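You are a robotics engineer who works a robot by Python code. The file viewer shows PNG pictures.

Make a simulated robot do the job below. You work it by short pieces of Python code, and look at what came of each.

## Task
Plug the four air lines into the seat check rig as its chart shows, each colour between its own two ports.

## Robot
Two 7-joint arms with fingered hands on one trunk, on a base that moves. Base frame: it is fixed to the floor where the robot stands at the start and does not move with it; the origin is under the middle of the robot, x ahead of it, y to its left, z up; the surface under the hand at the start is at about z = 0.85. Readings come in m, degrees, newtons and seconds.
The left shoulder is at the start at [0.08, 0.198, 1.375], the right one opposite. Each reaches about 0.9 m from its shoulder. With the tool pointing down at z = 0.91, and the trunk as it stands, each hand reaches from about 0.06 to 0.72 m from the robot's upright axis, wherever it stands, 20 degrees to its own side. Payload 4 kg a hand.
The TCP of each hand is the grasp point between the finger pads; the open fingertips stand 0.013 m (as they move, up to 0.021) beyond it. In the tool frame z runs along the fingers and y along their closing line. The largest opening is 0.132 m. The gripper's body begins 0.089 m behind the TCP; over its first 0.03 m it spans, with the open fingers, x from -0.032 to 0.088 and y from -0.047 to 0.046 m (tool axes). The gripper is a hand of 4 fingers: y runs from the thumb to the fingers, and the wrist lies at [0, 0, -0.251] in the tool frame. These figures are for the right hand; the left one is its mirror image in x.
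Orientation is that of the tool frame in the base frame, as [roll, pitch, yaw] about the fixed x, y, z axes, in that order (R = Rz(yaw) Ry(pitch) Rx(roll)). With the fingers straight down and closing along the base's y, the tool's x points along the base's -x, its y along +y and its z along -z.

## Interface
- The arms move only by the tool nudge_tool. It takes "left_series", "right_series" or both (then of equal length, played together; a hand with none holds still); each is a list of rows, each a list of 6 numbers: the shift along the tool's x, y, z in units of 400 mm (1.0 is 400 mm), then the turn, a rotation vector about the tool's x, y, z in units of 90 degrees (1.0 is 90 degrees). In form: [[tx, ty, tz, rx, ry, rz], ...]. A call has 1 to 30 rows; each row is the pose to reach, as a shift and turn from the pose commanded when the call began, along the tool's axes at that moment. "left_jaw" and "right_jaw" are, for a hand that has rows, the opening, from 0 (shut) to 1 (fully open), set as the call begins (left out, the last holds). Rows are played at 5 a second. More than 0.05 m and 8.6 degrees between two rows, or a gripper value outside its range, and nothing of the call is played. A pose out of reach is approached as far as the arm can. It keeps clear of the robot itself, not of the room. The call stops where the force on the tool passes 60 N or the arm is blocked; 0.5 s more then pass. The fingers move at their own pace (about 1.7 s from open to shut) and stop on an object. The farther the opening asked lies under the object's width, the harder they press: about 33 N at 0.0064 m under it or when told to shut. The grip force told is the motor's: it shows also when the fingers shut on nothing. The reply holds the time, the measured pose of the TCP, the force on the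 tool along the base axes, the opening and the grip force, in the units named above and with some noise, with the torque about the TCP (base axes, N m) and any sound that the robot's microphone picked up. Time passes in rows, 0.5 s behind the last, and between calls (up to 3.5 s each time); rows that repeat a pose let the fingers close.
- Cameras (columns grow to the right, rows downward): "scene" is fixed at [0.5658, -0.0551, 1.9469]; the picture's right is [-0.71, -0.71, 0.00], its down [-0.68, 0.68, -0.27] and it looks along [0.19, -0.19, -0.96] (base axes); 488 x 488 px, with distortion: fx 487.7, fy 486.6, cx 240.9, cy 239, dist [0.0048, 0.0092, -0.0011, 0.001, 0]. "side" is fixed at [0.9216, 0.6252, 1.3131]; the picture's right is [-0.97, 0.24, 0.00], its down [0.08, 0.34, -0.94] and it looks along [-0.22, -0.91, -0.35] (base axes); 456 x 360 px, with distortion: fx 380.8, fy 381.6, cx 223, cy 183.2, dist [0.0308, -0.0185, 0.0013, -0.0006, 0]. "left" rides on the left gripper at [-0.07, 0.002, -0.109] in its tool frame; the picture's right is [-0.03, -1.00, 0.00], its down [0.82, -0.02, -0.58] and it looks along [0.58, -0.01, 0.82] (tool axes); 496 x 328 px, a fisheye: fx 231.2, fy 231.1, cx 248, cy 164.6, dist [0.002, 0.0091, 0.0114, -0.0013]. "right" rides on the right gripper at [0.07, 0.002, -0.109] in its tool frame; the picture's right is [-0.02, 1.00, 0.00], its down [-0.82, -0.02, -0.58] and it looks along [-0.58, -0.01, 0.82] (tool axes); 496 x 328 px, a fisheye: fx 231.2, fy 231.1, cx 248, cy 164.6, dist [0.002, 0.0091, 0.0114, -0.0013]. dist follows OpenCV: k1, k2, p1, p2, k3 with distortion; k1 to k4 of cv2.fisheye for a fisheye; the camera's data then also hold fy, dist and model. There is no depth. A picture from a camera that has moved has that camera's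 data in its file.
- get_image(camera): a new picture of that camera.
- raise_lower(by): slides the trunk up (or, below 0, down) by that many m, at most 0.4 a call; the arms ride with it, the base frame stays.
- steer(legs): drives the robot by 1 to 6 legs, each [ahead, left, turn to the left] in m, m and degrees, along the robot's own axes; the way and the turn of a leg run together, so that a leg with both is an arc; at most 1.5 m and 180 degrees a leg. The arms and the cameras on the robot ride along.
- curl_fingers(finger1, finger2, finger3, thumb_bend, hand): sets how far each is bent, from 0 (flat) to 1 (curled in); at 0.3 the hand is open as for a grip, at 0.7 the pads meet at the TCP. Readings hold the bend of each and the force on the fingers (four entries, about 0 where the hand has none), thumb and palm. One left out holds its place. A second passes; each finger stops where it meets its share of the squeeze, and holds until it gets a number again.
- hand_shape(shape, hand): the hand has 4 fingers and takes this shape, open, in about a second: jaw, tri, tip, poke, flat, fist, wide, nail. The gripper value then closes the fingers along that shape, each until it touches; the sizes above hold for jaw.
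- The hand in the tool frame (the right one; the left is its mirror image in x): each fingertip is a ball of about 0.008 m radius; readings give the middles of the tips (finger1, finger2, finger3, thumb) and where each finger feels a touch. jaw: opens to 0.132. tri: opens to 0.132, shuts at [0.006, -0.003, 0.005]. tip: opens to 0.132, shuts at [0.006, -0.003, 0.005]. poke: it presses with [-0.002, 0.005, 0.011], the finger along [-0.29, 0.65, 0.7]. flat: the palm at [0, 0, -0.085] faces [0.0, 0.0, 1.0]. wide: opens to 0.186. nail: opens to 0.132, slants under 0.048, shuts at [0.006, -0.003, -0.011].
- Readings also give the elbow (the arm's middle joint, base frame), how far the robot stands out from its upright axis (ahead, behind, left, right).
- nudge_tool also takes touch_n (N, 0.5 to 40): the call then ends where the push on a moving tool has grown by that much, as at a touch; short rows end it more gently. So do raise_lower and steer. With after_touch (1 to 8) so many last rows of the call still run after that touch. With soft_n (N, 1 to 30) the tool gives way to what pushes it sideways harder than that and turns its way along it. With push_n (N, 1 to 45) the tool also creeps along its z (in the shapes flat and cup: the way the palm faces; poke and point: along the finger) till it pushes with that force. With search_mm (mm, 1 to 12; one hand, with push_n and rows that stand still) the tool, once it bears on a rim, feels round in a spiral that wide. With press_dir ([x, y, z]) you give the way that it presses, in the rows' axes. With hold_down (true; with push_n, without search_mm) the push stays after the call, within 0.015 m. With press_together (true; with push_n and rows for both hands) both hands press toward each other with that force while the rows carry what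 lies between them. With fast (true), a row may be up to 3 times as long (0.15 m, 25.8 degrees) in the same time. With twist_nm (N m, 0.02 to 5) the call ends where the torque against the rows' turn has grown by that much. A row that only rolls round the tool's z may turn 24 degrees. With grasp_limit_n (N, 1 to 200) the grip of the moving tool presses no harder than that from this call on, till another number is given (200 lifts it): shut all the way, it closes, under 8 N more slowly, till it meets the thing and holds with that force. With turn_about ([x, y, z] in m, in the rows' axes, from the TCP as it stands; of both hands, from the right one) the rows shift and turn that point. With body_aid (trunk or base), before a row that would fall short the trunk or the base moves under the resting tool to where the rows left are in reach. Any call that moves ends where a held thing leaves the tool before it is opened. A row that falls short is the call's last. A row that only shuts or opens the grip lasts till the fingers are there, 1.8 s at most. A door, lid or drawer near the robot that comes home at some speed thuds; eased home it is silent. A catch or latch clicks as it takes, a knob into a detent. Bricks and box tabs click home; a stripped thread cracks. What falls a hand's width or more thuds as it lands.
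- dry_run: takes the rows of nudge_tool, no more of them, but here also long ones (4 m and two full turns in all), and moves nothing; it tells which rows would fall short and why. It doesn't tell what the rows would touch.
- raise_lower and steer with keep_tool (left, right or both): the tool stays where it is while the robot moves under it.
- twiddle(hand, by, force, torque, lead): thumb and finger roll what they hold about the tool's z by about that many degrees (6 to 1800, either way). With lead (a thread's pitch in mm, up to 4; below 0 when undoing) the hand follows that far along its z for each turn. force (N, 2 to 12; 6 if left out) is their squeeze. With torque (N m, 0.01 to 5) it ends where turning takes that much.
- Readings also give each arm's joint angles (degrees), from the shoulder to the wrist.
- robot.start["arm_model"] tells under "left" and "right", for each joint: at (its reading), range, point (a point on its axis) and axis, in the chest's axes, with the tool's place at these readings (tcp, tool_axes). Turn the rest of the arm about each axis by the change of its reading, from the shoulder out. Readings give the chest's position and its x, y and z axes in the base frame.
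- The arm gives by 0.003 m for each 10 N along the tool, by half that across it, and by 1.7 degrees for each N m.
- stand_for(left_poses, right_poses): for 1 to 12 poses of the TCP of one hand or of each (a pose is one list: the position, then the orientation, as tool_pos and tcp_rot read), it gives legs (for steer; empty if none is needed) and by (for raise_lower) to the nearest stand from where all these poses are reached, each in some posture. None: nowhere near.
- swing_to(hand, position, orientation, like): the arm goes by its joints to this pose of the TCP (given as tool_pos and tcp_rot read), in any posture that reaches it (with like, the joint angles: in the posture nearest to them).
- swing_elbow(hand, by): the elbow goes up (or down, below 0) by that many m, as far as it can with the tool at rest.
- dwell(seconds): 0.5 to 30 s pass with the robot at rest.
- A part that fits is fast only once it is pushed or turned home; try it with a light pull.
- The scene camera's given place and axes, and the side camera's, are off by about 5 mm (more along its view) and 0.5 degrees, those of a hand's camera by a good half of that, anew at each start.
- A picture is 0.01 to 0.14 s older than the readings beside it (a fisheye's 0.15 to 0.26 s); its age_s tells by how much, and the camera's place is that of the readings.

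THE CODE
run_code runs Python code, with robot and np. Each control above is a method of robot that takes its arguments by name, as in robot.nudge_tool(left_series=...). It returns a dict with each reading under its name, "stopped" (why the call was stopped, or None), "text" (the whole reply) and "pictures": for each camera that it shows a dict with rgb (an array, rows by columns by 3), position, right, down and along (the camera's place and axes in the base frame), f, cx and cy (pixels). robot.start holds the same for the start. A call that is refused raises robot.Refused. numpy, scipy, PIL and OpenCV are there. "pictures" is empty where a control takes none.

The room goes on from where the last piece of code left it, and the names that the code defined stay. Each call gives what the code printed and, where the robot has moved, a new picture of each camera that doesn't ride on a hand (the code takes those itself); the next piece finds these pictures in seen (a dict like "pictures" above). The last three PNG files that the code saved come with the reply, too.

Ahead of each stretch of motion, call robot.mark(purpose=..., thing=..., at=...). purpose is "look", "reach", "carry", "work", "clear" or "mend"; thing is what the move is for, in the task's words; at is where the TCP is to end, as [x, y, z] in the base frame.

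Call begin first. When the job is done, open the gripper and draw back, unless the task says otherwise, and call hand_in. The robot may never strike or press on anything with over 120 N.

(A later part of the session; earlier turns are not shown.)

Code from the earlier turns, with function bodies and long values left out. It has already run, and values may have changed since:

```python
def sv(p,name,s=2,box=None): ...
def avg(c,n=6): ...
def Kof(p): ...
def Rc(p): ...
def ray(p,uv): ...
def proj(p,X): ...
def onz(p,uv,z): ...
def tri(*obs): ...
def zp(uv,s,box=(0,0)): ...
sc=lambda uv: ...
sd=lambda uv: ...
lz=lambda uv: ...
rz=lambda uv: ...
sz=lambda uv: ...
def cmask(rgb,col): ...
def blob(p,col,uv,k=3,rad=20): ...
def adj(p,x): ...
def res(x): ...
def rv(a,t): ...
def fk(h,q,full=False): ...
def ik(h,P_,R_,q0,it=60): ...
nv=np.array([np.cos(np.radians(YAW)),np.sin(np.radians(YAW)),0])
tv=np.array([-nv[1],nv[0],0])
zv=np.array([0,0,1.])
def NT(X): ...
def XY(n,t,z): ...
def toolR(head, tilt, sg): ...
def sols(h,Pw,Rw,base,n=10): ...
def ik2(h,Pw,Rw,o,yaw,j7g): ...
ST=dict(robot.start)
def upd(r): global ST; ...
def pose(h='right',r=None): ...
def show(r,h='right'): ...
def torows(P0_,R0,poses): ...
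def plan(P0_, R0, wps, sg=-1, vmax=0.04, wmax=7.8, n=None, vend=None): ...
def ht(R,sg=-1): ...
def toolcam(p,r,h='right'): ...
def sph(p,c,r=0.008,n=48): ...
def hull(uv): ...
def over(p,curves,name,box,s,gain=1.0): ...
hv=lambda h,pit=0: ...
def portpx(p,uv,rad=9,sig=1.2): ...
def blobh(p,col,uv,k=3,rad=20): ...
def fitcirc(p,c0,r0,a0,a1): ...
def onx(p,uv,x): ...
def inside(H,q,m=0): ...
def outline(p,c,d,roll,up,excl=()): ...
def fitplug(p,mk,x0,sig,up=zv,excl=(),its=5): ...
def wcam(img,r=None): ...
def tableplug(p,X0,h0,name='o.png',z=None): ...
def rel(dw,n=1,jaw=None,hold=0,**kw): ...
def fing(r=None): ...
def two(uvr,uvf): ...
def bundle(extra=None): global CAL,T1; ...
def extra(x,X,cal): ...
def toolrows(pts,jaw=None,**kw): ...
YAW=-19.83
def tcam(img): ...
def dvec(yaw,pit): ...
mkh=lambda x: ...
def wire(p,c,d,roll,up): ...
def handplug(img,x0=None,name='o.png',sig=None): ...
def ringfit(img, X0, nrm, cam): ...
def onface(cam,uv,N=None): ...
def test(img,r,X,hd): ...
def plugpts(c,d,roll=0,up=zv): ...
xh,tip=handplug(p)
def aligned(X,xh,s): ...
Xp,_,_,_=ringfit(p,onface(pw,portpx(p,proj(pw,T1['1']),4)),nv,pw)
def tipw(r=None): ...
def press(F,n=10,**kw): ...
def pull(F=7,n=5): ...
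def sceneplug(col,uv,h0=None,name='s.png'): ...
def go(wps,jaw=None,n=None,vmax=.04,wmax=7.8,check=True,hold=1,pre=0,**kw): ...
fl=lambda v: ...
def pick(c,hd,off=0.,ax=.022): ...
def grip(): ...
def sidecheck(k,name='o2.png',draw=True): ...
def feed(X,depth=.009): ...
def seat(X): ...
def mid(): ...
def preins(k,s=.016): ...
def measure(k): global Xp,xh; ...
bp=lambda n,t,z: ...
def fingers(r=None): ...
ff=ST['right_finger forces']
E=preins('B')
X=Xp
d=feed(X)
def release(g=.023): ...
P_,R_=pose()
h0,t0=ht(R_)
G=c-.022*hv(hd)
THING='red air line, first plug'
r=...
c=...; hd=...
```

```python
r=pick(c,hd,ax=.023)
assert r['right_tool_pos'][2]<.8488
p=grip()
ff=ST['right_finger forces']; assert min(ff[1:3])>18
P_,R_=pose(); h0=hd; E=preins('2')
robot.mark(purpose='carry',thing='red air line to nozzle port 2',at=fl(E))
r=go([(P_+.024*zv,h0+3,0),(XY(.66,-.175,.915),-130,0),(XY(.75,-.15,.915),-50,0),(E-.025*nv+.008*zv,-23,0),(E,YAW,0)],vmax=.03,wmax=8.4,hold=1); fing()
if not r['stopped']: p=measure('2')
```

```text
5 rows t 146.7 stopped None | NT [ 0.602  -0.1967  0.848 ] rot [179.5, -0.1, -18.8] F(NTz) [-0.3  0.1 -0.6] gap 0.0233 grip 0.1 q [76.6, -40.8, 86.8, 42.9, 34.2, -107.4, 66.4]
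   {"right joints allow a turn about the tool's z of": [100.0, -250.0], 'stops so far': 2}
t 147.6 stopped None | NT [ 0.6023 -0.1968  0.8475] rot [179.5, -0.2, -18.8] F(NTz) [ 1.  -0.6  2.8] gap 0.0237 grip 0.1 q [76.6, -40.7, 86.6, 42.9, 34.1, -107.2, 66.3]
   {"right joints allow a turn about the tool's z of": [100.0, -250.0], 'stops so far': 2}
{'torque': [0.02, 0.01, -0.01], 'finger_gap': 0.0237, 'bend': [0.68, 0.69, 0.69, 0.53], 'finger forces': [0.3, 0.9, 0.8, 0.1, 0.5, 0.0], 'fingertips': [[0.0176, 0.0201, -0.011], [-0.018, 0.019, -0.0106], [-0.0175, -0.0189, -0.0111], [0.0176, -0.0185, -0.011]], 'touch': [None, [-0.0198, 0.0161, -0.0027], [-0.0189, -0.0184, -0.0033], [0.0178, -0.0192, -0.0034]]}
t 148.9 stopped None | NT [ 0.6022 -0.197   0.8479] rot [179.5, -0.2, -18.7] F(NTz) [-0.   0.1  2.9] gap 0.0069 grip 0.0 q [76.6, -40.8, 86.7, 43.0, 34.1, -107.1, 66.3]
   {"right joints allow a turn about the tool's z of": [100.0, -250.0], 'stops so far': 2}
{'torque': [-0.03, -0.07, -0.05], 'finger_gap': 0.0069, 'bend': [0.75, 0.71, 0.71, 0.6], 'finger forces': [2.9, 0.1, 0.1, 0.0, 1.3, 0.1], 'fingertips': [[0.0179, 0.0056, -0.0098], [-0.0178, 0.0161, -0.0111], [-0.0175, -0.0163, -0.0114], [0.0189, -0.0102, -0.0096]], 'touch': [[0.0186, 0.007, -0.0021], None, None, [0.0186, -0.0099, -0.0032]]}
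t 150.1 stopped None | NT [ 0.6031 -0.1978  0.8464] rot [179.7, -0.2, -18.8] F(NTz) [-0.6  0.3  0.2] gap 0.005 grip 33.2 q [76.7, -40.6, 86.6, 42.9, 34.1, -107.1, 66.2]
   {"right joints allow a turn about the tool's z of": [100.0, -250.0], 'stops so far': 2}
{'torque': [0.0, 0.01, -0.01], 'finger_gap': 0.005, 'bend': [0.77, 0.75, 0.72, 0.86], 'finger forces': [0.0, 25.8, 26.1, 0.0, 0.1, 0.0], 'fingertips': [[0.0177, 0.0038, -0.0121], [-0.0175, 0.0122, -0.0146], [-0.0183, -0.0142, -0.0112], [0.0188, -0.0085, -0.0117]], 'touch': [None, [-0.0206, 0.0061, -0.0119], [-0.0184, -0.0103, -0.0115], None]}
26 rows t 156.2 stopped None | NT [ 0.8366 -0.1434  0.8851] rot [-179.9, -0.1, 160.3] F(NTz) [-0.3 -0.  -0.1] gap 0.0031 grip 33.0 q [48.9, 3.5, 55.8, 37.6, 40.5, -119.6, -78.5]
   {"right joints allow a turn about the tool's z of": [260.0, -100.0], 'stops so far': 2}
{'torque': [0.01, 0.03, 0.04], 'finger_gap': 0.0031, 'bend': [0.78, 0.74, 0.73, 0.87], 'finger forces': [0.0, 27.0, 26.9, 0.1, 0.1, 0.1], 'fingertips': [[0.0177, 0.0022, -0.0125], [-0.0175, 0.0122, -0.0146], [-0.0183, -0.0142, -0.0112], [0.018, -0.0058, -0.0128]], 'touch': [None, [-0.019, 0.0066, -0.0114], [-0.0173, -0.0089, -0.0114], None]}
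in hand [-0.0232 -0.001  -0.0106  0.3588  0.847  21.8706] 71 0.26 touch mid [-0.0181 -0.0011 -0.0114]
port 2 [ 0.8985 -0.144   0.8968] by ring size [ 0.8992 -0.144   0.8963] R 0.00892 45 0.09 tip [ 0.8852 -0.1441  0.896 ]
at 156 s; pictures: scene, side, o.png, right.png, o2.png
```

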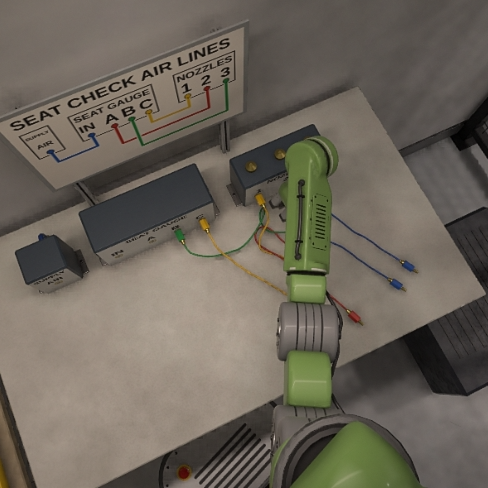

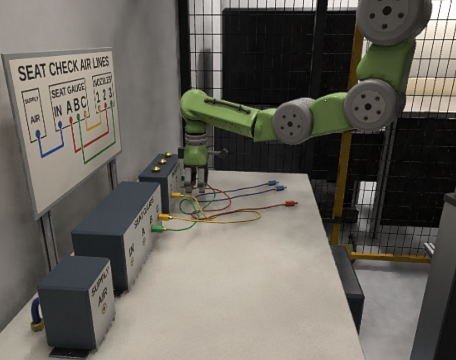

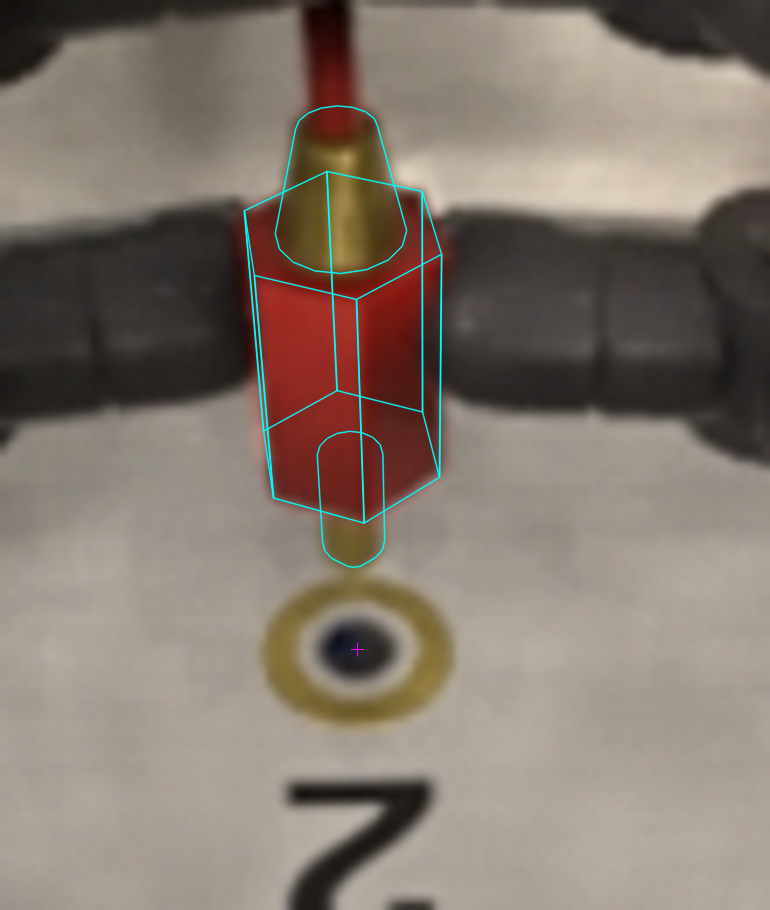

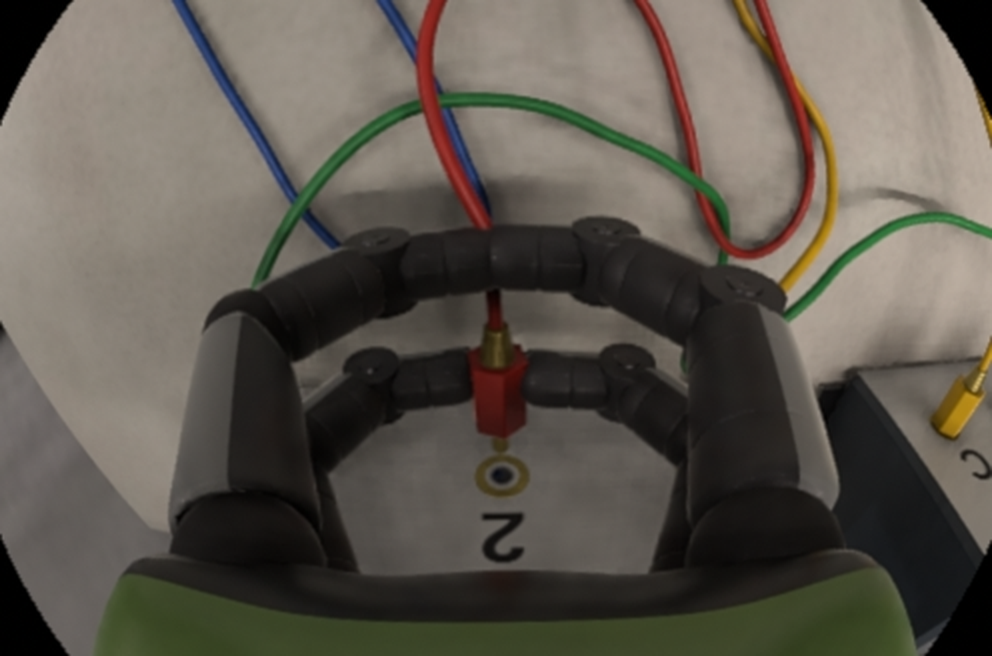

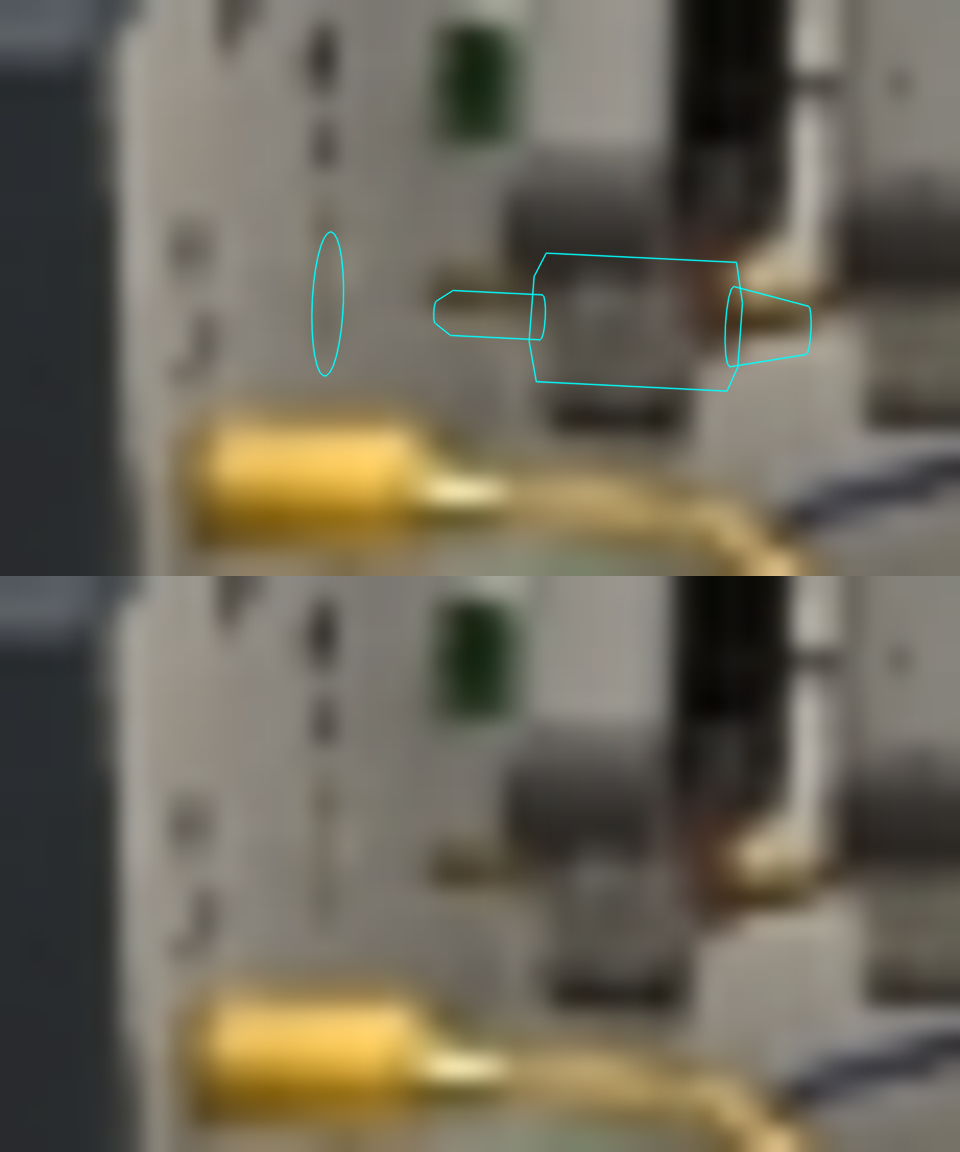

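```python
THING='red air line into nozzle port 2'
xh[4]=.3; xh[2]-=.0002
X=Xp
d=feed(X)
if d>.0025: ok=seat(X)
else: p=avg('right',3); over(p,[],'o2.png',(195,145,315,285),7,2.)
c,hd=sceneplug('r',(356,317)); hd=hd-360 if hd>0 else hd
```

```text
t 158.7 stopped stopped in row 9 (right hand): the force on the tool changed by as much as was asked; the commanded pose now lies on the row's line, as far along as the tool got | NT [ 0.8558 -0.1435  0.8862] rot [-179.9, 0.1, 159.8] F(NTz) [ 2.5 -0.3  0.5] gap 0.0025 grip 32.8 q [47.8, 8.4, 52.7, 34.7, 39.6, -117.9, -77.9]
   {"right joints allow a turn about the tool's z of": [250.0, -100.0], 'stops so far': 2, 'stopped in row 9 (right hand)': "the force on the tool changed by as much as was asked; the commanded pose now lies on the row's line, as far along as the tool got"}
tip [ 0.9043 -0.1446  0.8972] depth 0.0055
t 160.5 stopped None | NT [ 0.8643 -0.1431  0.887 ] rot [-179.7, -0.2, 159.8] F(NTz) [-24.2   1.4   4.3] gap 0.0024 grip 33.4 q [47.0, 12.9, 49.3, 32.3, 38.4, -116.1, -78.1]
   {"right joints allow a turn about the tool's z of": [250.0, -100.0], 'heard': 'snap', 'stops so far': 2}
tip [ 0.9128 -0.1442  0.8978]
snap True depth 0.014
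{'torque': [-0.18, -0.33, 0.01], 'finger_gap': 0.0024, 'bend': [0.78, 0.75, 0.73, 0.87], 'finger forces': [0.0, 30.9, 28.3, 0.1, 0.0, 0.0], 'fingertips': [[0.0177, 0.0022, -0.0125], [-0.0175, 0.0122, -0.0146], [-0.0182, -0.0132, -0.0118], [0.018, -0.0058, -0.0128]], 'touch': [None, [-0.0178, 0.0058, -0.0143], [-0.0177, -0.0092, -0.0116], None]}
t 161.9 stopped None | NT [ 0.8609 -0.1431  0.8861] rot [179.9, -0.3, 159.6] F(NTz) [ 9.9 -1.   0.1] gap 0.0026 grip 32.4 q [47.5, 9.8, 52.2, 33.6, 39.6, -117.8, -77.5]
   {"right joints allow a turn about the tool's z of": [250.0, -100.0], 'stops so far': 2}
tip [ 0.9095 -0.1445  0.8968]
depth after pull 0.0106
scene plug [ 0.5587 -0.1521  0.857 ] head 180
at 162 s; pictures: scene, side, o2.png, s.png
```

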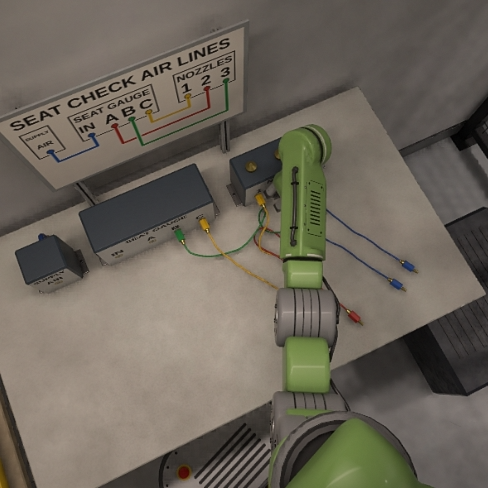

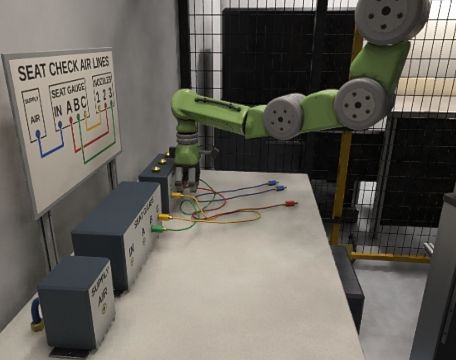

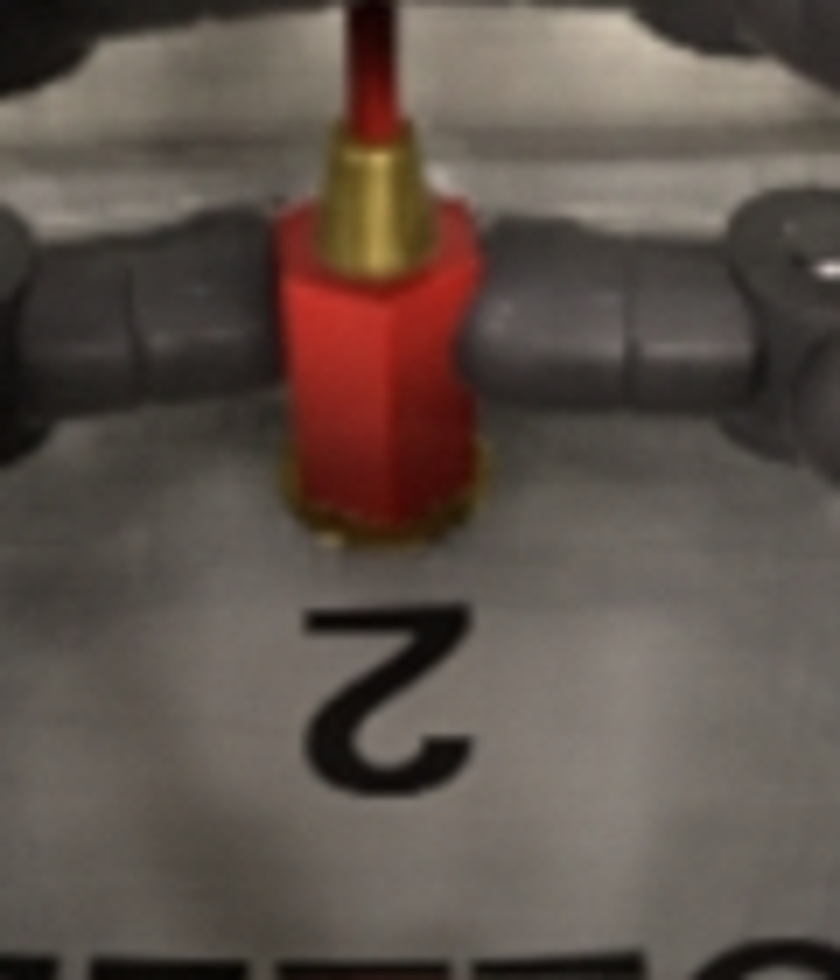

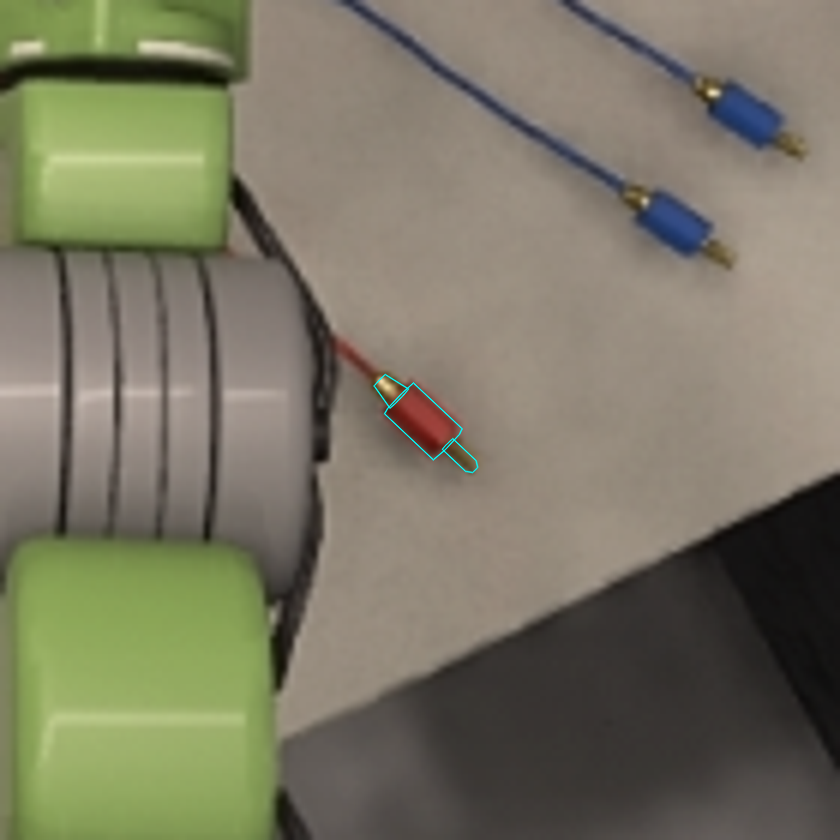

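```python
THING='red air line at nozzle port 2'
r=release()
P_,R_=pose(); h0,t0=ht(R_)
G=c-.022*hv(hd); G[2]=.884
THING='red air line, second plug'
robot.mark(purpose='reach',thing=THING,at=fl(G))
r=go([(P_+.03*zv-.006*nv,h0,t0),(XY(.78,-.145,.945),-55,0),(XY(.67,-.145,.935),-130,0),(G+.02*zv-.008*hv(hd),hd+10,0),(G,hd,0)],vmax=.04,wmax=8.3)
if not r['stopped']:
    p=avg('right',3); c,hd=tableplug(wcam(p),c,hd,z=.857); sv(p,'right.png',2); sv(avg('scene',4),'s.png',5,(120,150,430,400))
```

```text
t 164.3 stopped None | NT [ 0.8611 -0.144   0.8877] rot [-179.9, -0.5, 159.8] F(NTz) [ 0.2 -0.5 -1.1] gap 0.024 grip 0.0 q [47.4, 10.6, 51.7, 33.1, 39.5, -117.7, -77.5]
   {"right joints allow a turn about the tool's z of": [250.0, -100.0], 'stops so far': 2}
{'torque': [0.0, -0.02, 0.02], 'finger_gap': 0.024, 'bend': [0.68, 0.68, 0.68, 0.53], 'finger forces': [0.0, 0.0, 0.0, 0.0, 0.0, 0.0], 'fingertips': [[0.0183, 0.0204, -0.0109], [-0.018, 0.0203, -0.0103], [-0.018, -0.0195, -0.0109], [0.0173, -0.02, -0.0101]], 'touch': [None, [-0.0179, 0.0059, -0.013], [-0.0182, -0.0085, -0.0127], None]}
24 rows t 169.8 stopped None | NT [ 0.574  -0.1427  0.8804] rot [179.8, -0.2, -0.1] F(NTz) [ 0.8 -0.  -0.5] gap 0.024 grip 0.1 q [75.6, -60.6, 93.3, 60.6, 37.8, -114.0, 52.0]
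   {"right joints allow a turn about the tool's z of": [120.0, -260.0], 'stops so far': 2}
plug [ 0.562  -0.1509  0.857 ] head -179.2 sd [0.0001 0.     0.1924] 103 0.36
at 170 s; pictures: scene, side, o.png, right.png, s.png
```

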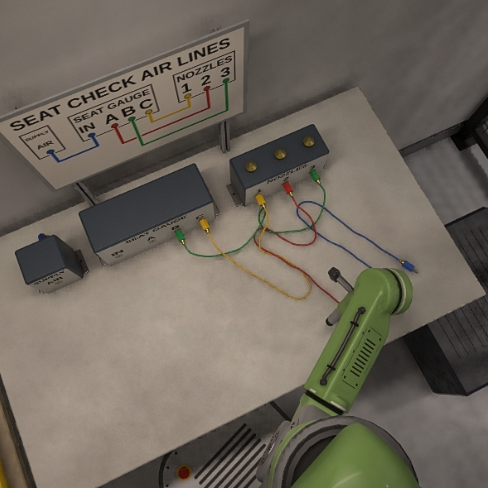

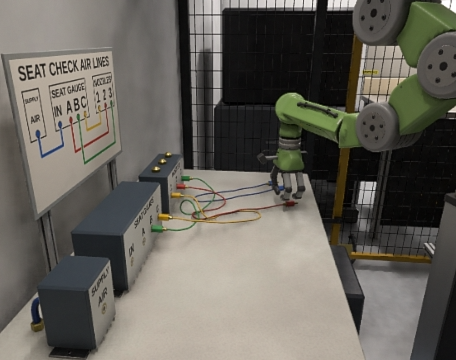

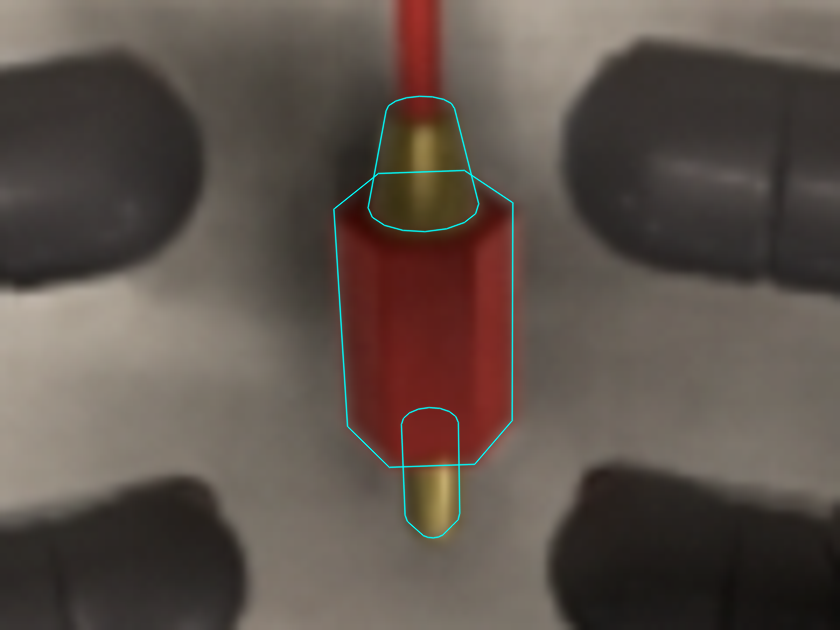

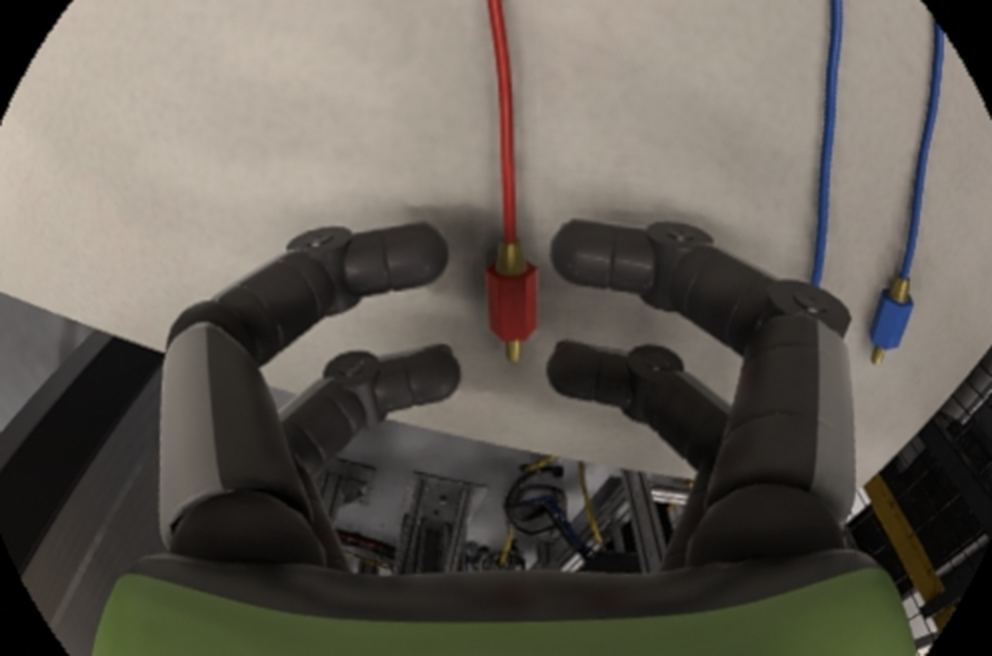

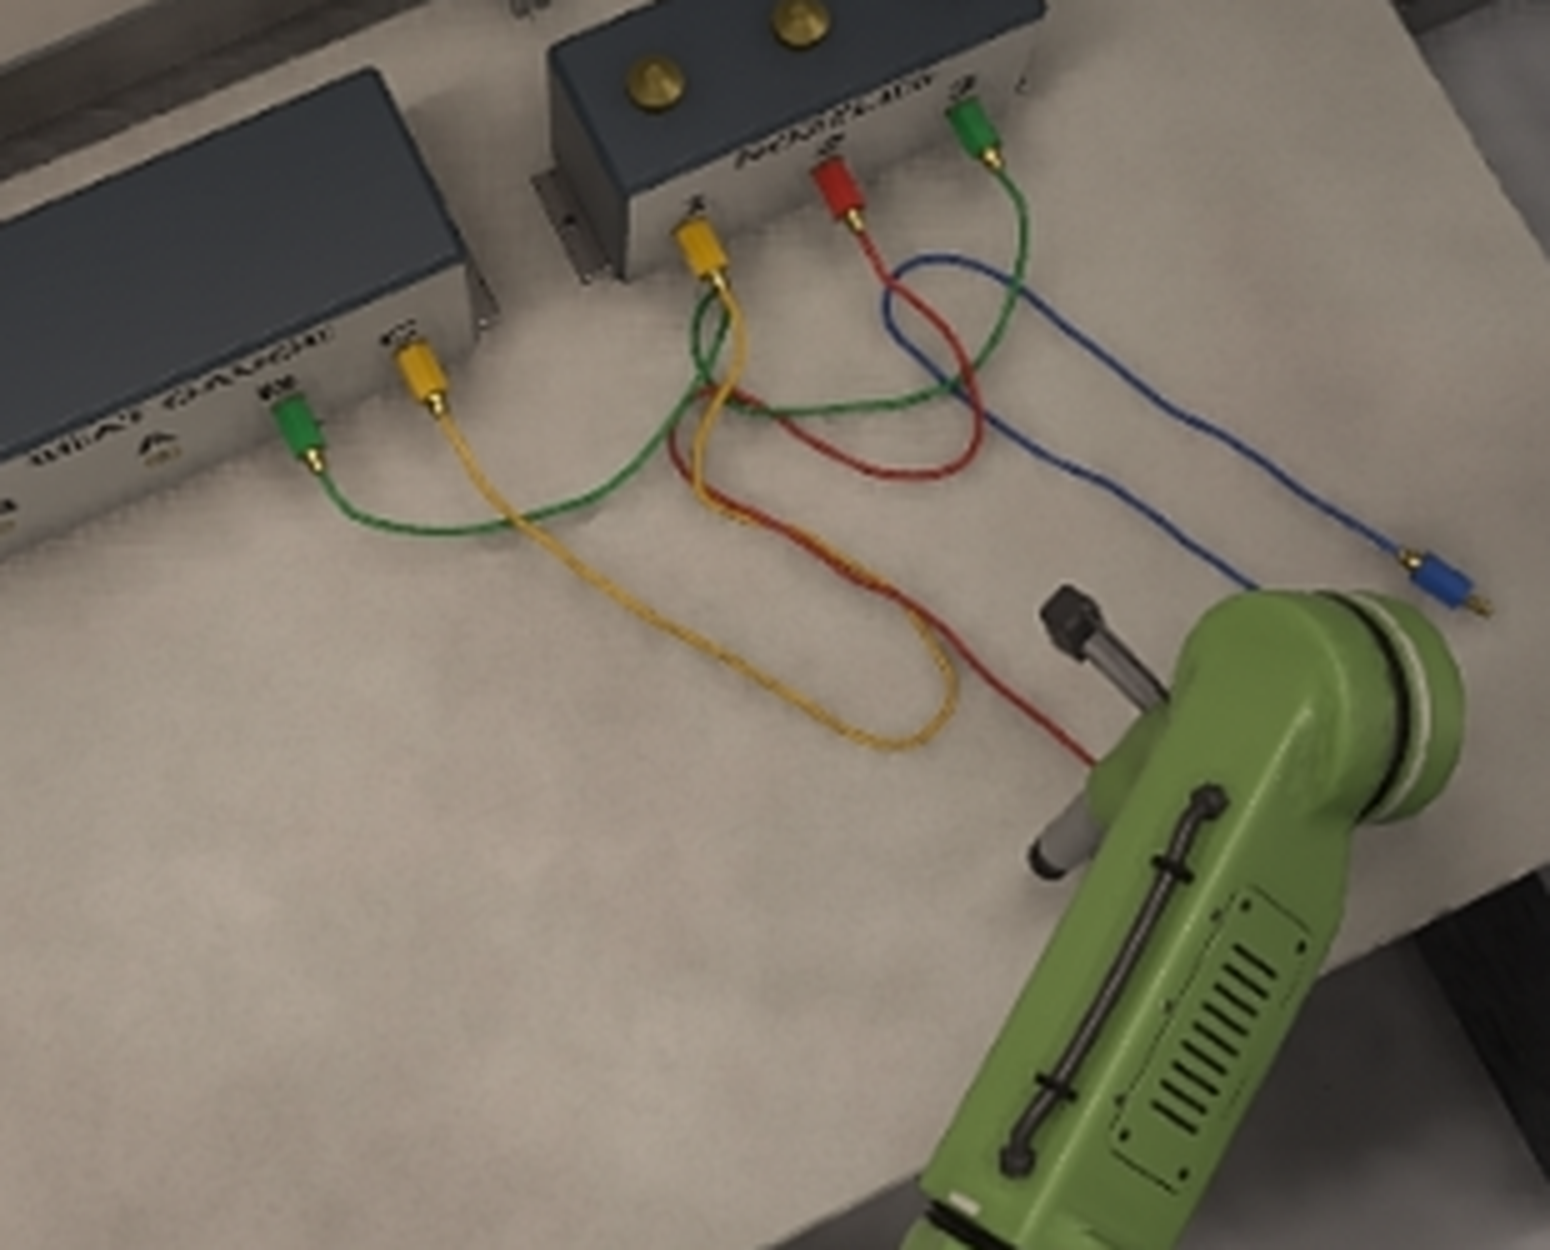

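```python
r=pick(c,hd,ax=.0225)
assert r['right_tool_pos'][2]<.8488
p=grip()
ff=ST['right_finger forces']; assert min(ff[1:3])>18
P_,R_=pose(); h0=hd; E=preins('A')
robot.mark(purpose='carry',thing='red air line to gauge port A',at=fl(E))
r=go([(P_+.024*zv+.004*nv,h0+3,0),(XY(.69,-.11,.925),-135,0),(XY(.765,.03,.93),-70,0),(XY(.785,.16,.91),-28,0),(E-.022*nv+.004*zv+.002*tv,-21,0),(E,YAW,0)],vmax=.032,wmax=8.4,hold=1); fing()
if not r['stopped']: p=measure('A')
```

```text
5 rows t 171.0 stopped None | NT [ 0.5845 -0.143   0.8502] rot [-179.7, 0.0, 0.8] F(NTz) [-0.   0.4  1.3] gap 0.024 grip 0.0 q [73.9, -54.8, 87.5, 57.8, 35.9, -110.5, 51.1]
   {"right joints allow a turn about the tool's z of": [120.0, -240.0], 'stops so far': 2}
t 171.9 stopped None | NT [ 0.584  -0.1434  0.8477] rot [-179.9, 0.0, 0.8] F(NTz) [-0.5 -0.7  2.6] gap 0.0241 grip 0.2 q [74.0, -54.6, 87.0, 57.8, 35.6, -109.9, 50.8]
   {"right joints allow a turn about the tool's z of": [120.0, -230.0], 'stops so far': 2}
{'torque': [-0.02, 0.02, 0.02], 'finger_gap': 0.0241, 'bend': [0.69, 0.68, 0.69, 0.53], 'finger forces': [0.6, 2.2, 0.1, 0.0, 0.3, 0.0], 'fingertips': [[0.0181, 0.019, -0.0113], [-0.0178, 0.0205, -0.0109], [-0.0179, -0.0183, -0.0104], [0.0189, -0.0198, -0.0106]], 'touch': [[0.0182, 0.0174, -0.0036], [-0.0198, 0.0163, -0.0029], None, [0.0179, -0.0195, -0.0034]]}
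t 173.4 stopped None | NT [ 0.5841 -0.1428  0.8483] rot [-180.0, -0.1, 0.8] F(NTz) [-0.3  0.3  4.9] gap 0.0059 grip 4.9 q [74.0, -54.7, 87.1, 57.9, 35.7, -109.9, 50.7]
   {"right joints allow a turn about the tool's z of": [120.0, -230.0], 'stops so far': 2}
{'torque': [-0.03, -0.15, -0.01], 'finger_gap': 0.0059, 'bend': [0.75, 0.71, 0.71, 0.61], 'finger forces': [3.0, 0.2, 0.2, 0.0, 2.3, 0.0], 'fingertips': [[0.018, 0.0059, -0.01], [-0.018, 0.0165, -0.0111], [-0.0174, -0.0162, -0.0109], [0.0185, -0.0088, -0.0099]], 'touch': [[0.0181, 0.0059, -0.0018], None, None, [0.0172, -0.0072, -0.0023]]}
t 174.8 stopped None | NT [ 0.5844 -0.1428  0.8479] rot [-179.9, 0.1, 0.8] F(NTz) [-0.  -0.2  3.2] gap 0.0024 grip 4.8 q [73.8, -54.1, 86.1, 58.7, 35.8, -110.6, 51.2]
   {"right joints allow a turn about the tool's z of": [120.0, -240.0], 'stops so far': 2}
{'torque': [-0.02, 0.1, 0.0], 'finger_gap': 0.0024, 'bend': [0.77, 0.73, 0.73, 0.87], 'finger forces': [0.1, 14.3, 14.4, 0.0, 0.0, 0.0], 'fingertips': [[0.0173, 0.0018, -0.0126], [-0.0177, 0.0133, -0.0123], [-0.0184, -0.0128, -0.0114], [0.0187, -0.0065, -0.013]], 'touch': [None, [-0.0191, 0.0077, -0.0093], [-0.0184, -0.0087, -0.0098], None]}
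Traceback (most recent call last):
  File "code69", line 5, in <module>
    ff=ST['right_finger forces']; assert min(ff[1:3])>18
                                         ^^^^^^^^^^^^^^^
AssertionError
at 175 s; pictures: scene, side, right.png
```

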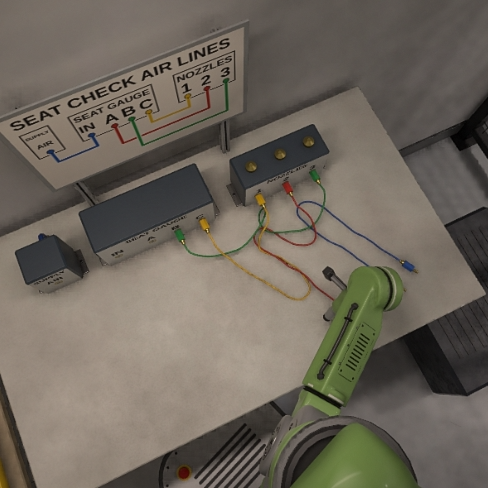

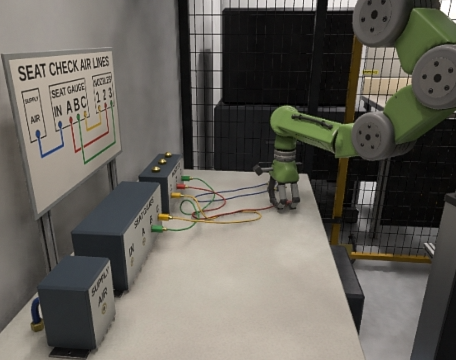

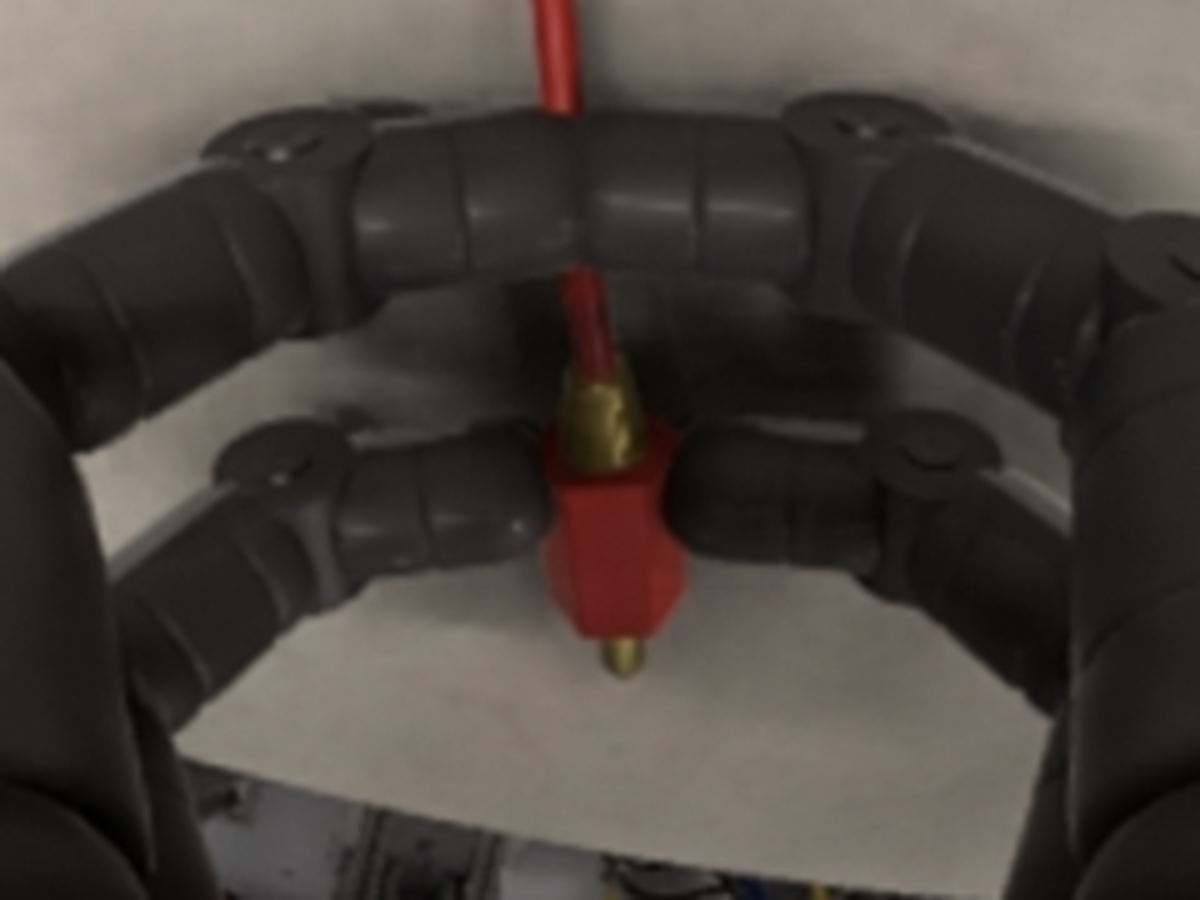

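```python
robot.mark(purpose='carry',thing='red air line to gauge port A',at=fl(preins('A')))
r=toolrows([(0,0,0),(0,0,-.003),(0,0,-.008),(0,0,-.014)]); fing()
p=avg('right',3); sv(p,'right.png',5,(130,90,370,270)); xh,tip=handplug(p,[-.024,0,-.009,0,0,0],sig=np.array([.003,.002,.0005,6,8,15]))
```

```text
t 176.1 stopped None | NT [ 0.5836 -0.1422  0.8603] rot [-179.8, 0.0, 0.8] F(NTz) [0.5 0.3 1.5] gap 0.0021 grip 9.0 q [74.0, -55.6, 88.2, 59.6, 37.0, -112.7, 52.2]
   {"right joints allow a turn about the tool's z of": [120.0, -240.0], 'stops so far': 2}
{'torque': [0.03, 0.0, 0.02], 'finger_gap': 0.0021, 'bend': [0.77, 0.72, 0.72, 0.86], 'finger forces': [0.0, 5.2, 5.3, 0.0, 0.0, 0.0], 'fingertips': [[0.0181, 0.0026, -0.0111], [-0.0185, 0.0133, -0.0108], [-0.0181, -0.0126, -0.0112], [0.019, -0.0076, -0.0112]], 'touch': [None, [-0.0205, 0.0076, -0.007], [-0.0176, -0.0076, -0.008], None]}
in hand [-0.0247  0.0007 -0.0035  2.9379 -6.6734  1.5493] sd [0.0005 0.     0.0006 0.2161 0.6264 1.208 ] 57 0.57 tip [-0.0498  0.002  -0.0006]
at 176 s; pictures: scene, side, right.png, o.png
```

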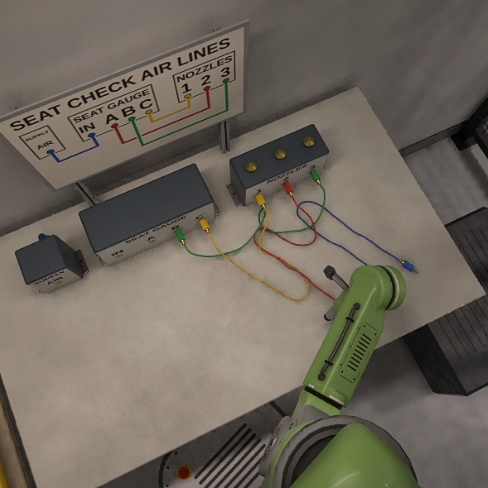

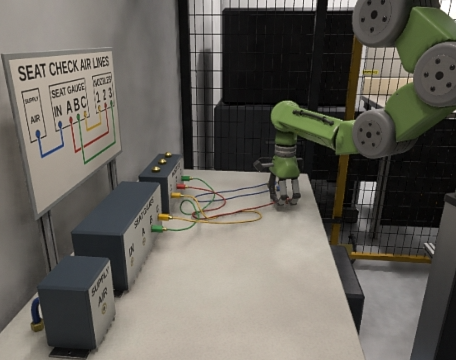

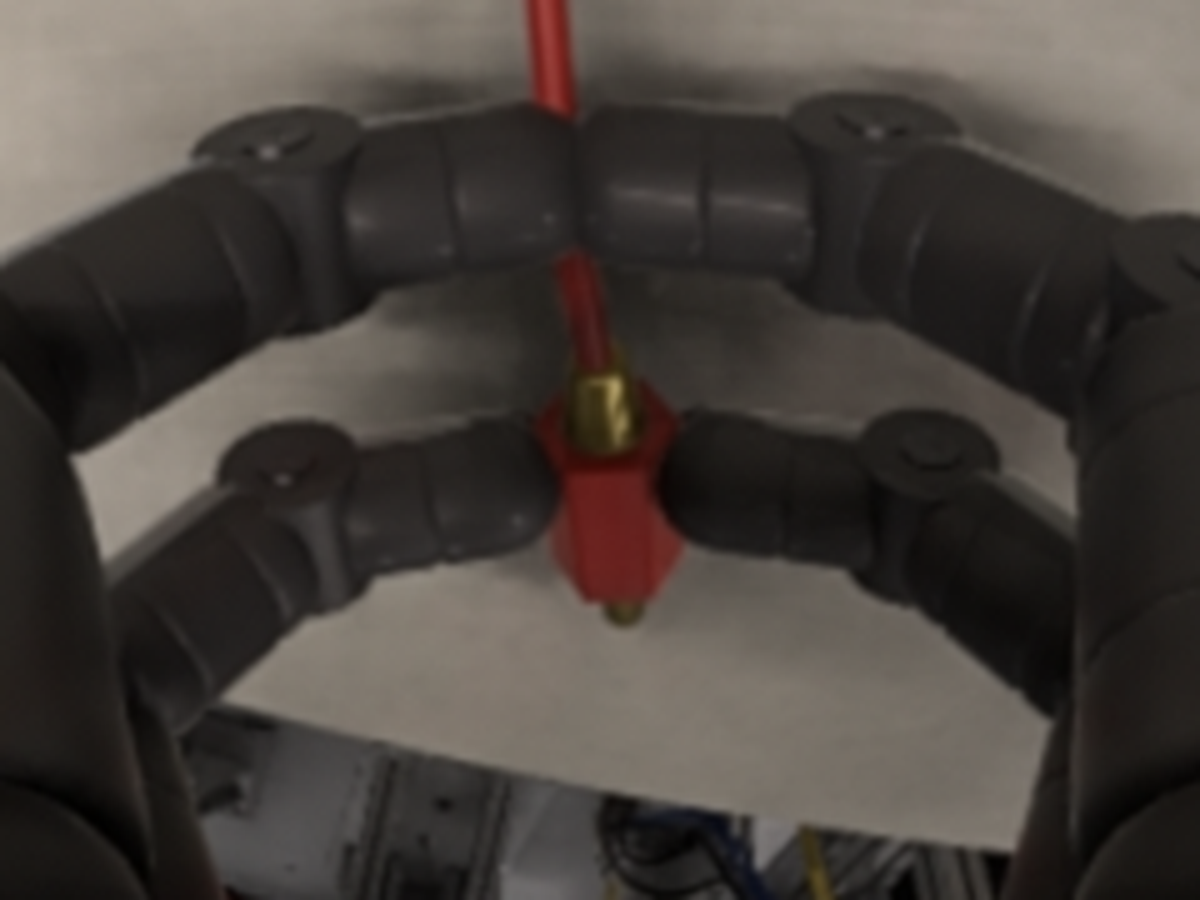

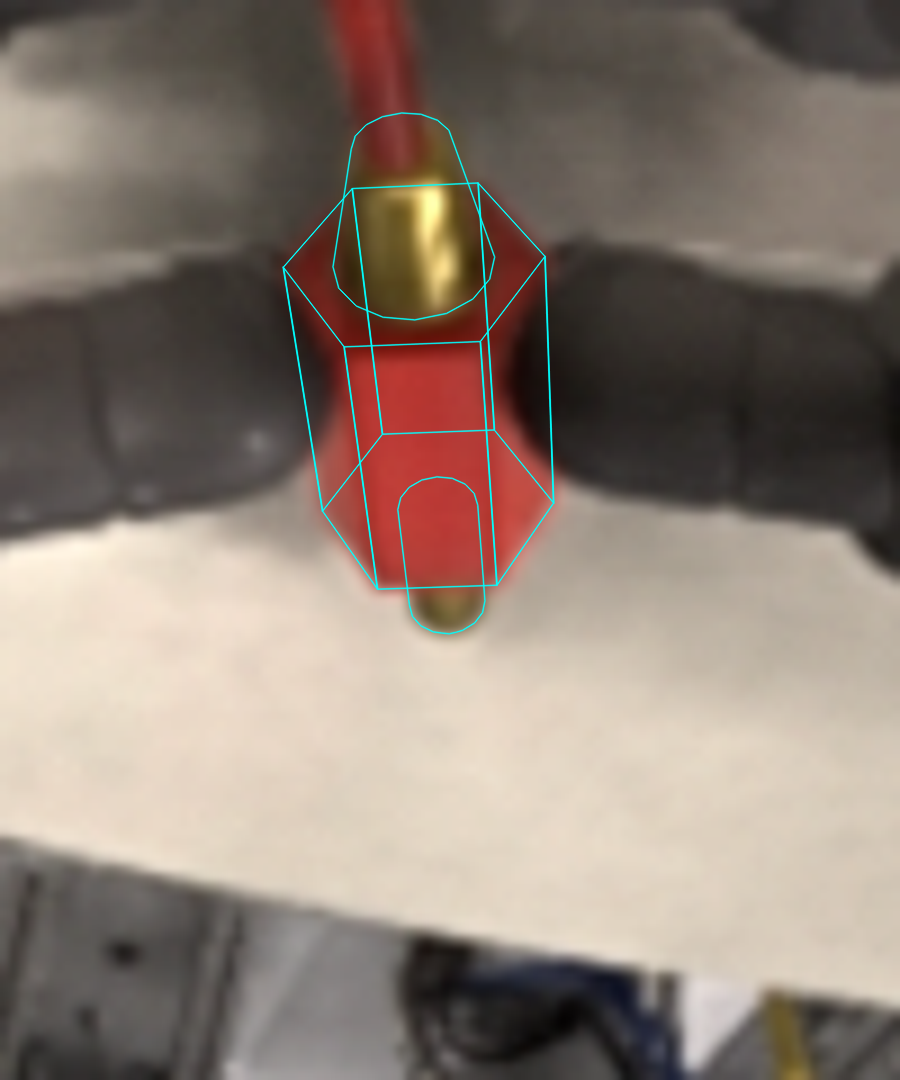

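```python
P_,R_=pose()
robot.mark(purpose='mend',thing='red air line, second plug: grip it anew',at=fl(P_-.013*zv))
r=toolrows([(0,0,.003),(0,0,.006)])
r=toolrows([(0,0,0)]*3,jaw=.024); fing()
p=avg('right',3); c,hd=tableplug(wcam(p),c,hd,z=.857); sv(p,'right.png',5,(130,90,370,270))
P_,R_=pose(); print(R_.T@(c-P_))
```

```text
t 177.3 stopped None | NT [ 0.5855 -0.1442  0.8539] rot [-179.8, 0.0, 0.8] F(NTz) [-0.1  0.1 -0.2] gap 0.0012 grip 18.7 q [73.8, -53.2, 83.9, 62.2, 37.6, -114.0, 53.0]
   {"right joints allow a turn about the tool's z of": [120.0, -240.0], 'stops so far': 2}
t 178.7 stopped None | NT [ 0.5855 -0.1442  0.854 ] rot [-179.8, 0.0, 0.8] F(NTz) [-0.   0.3  0.5] gap 0.0249 grip 0.0 q [73.8, -53.2, 83.9, 62.3, 37.6, -113.9, 53.0]
   {"right joints allow a turn about the tool's z of": [120.0, -240.0], 'stops so far': 2}
{'torque': [0.03, 0.02, -0.02], 'finger_gap': 0.0249, 'bend': [0.68, 0.68, 0.68, 0.53], 'finger forces': [0.0, 0.0, 0.0, 0.0, 0.0, 0.0], 'fingertips': [[0.0176, 0.0195, -0.0106], [-0.0177, 0.0199, -0.0124], [-0.0175, -0.0205, -0.0108], [0.0184, -0.0196, -0.011]], 'touch': [None, [-0.0203, 0.0084, -0.0053], [-0.0203, -0.0062, -0.0062], None]}
plug [ 0.5653 -0.1527  0.857 ] head -174.7 sd [0.0001 0.     0.1562] 107 0.43
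[-0.0218  0.0008 -0.003 ]
at 179 s; pictures: scene, side, o.png, right.png
```

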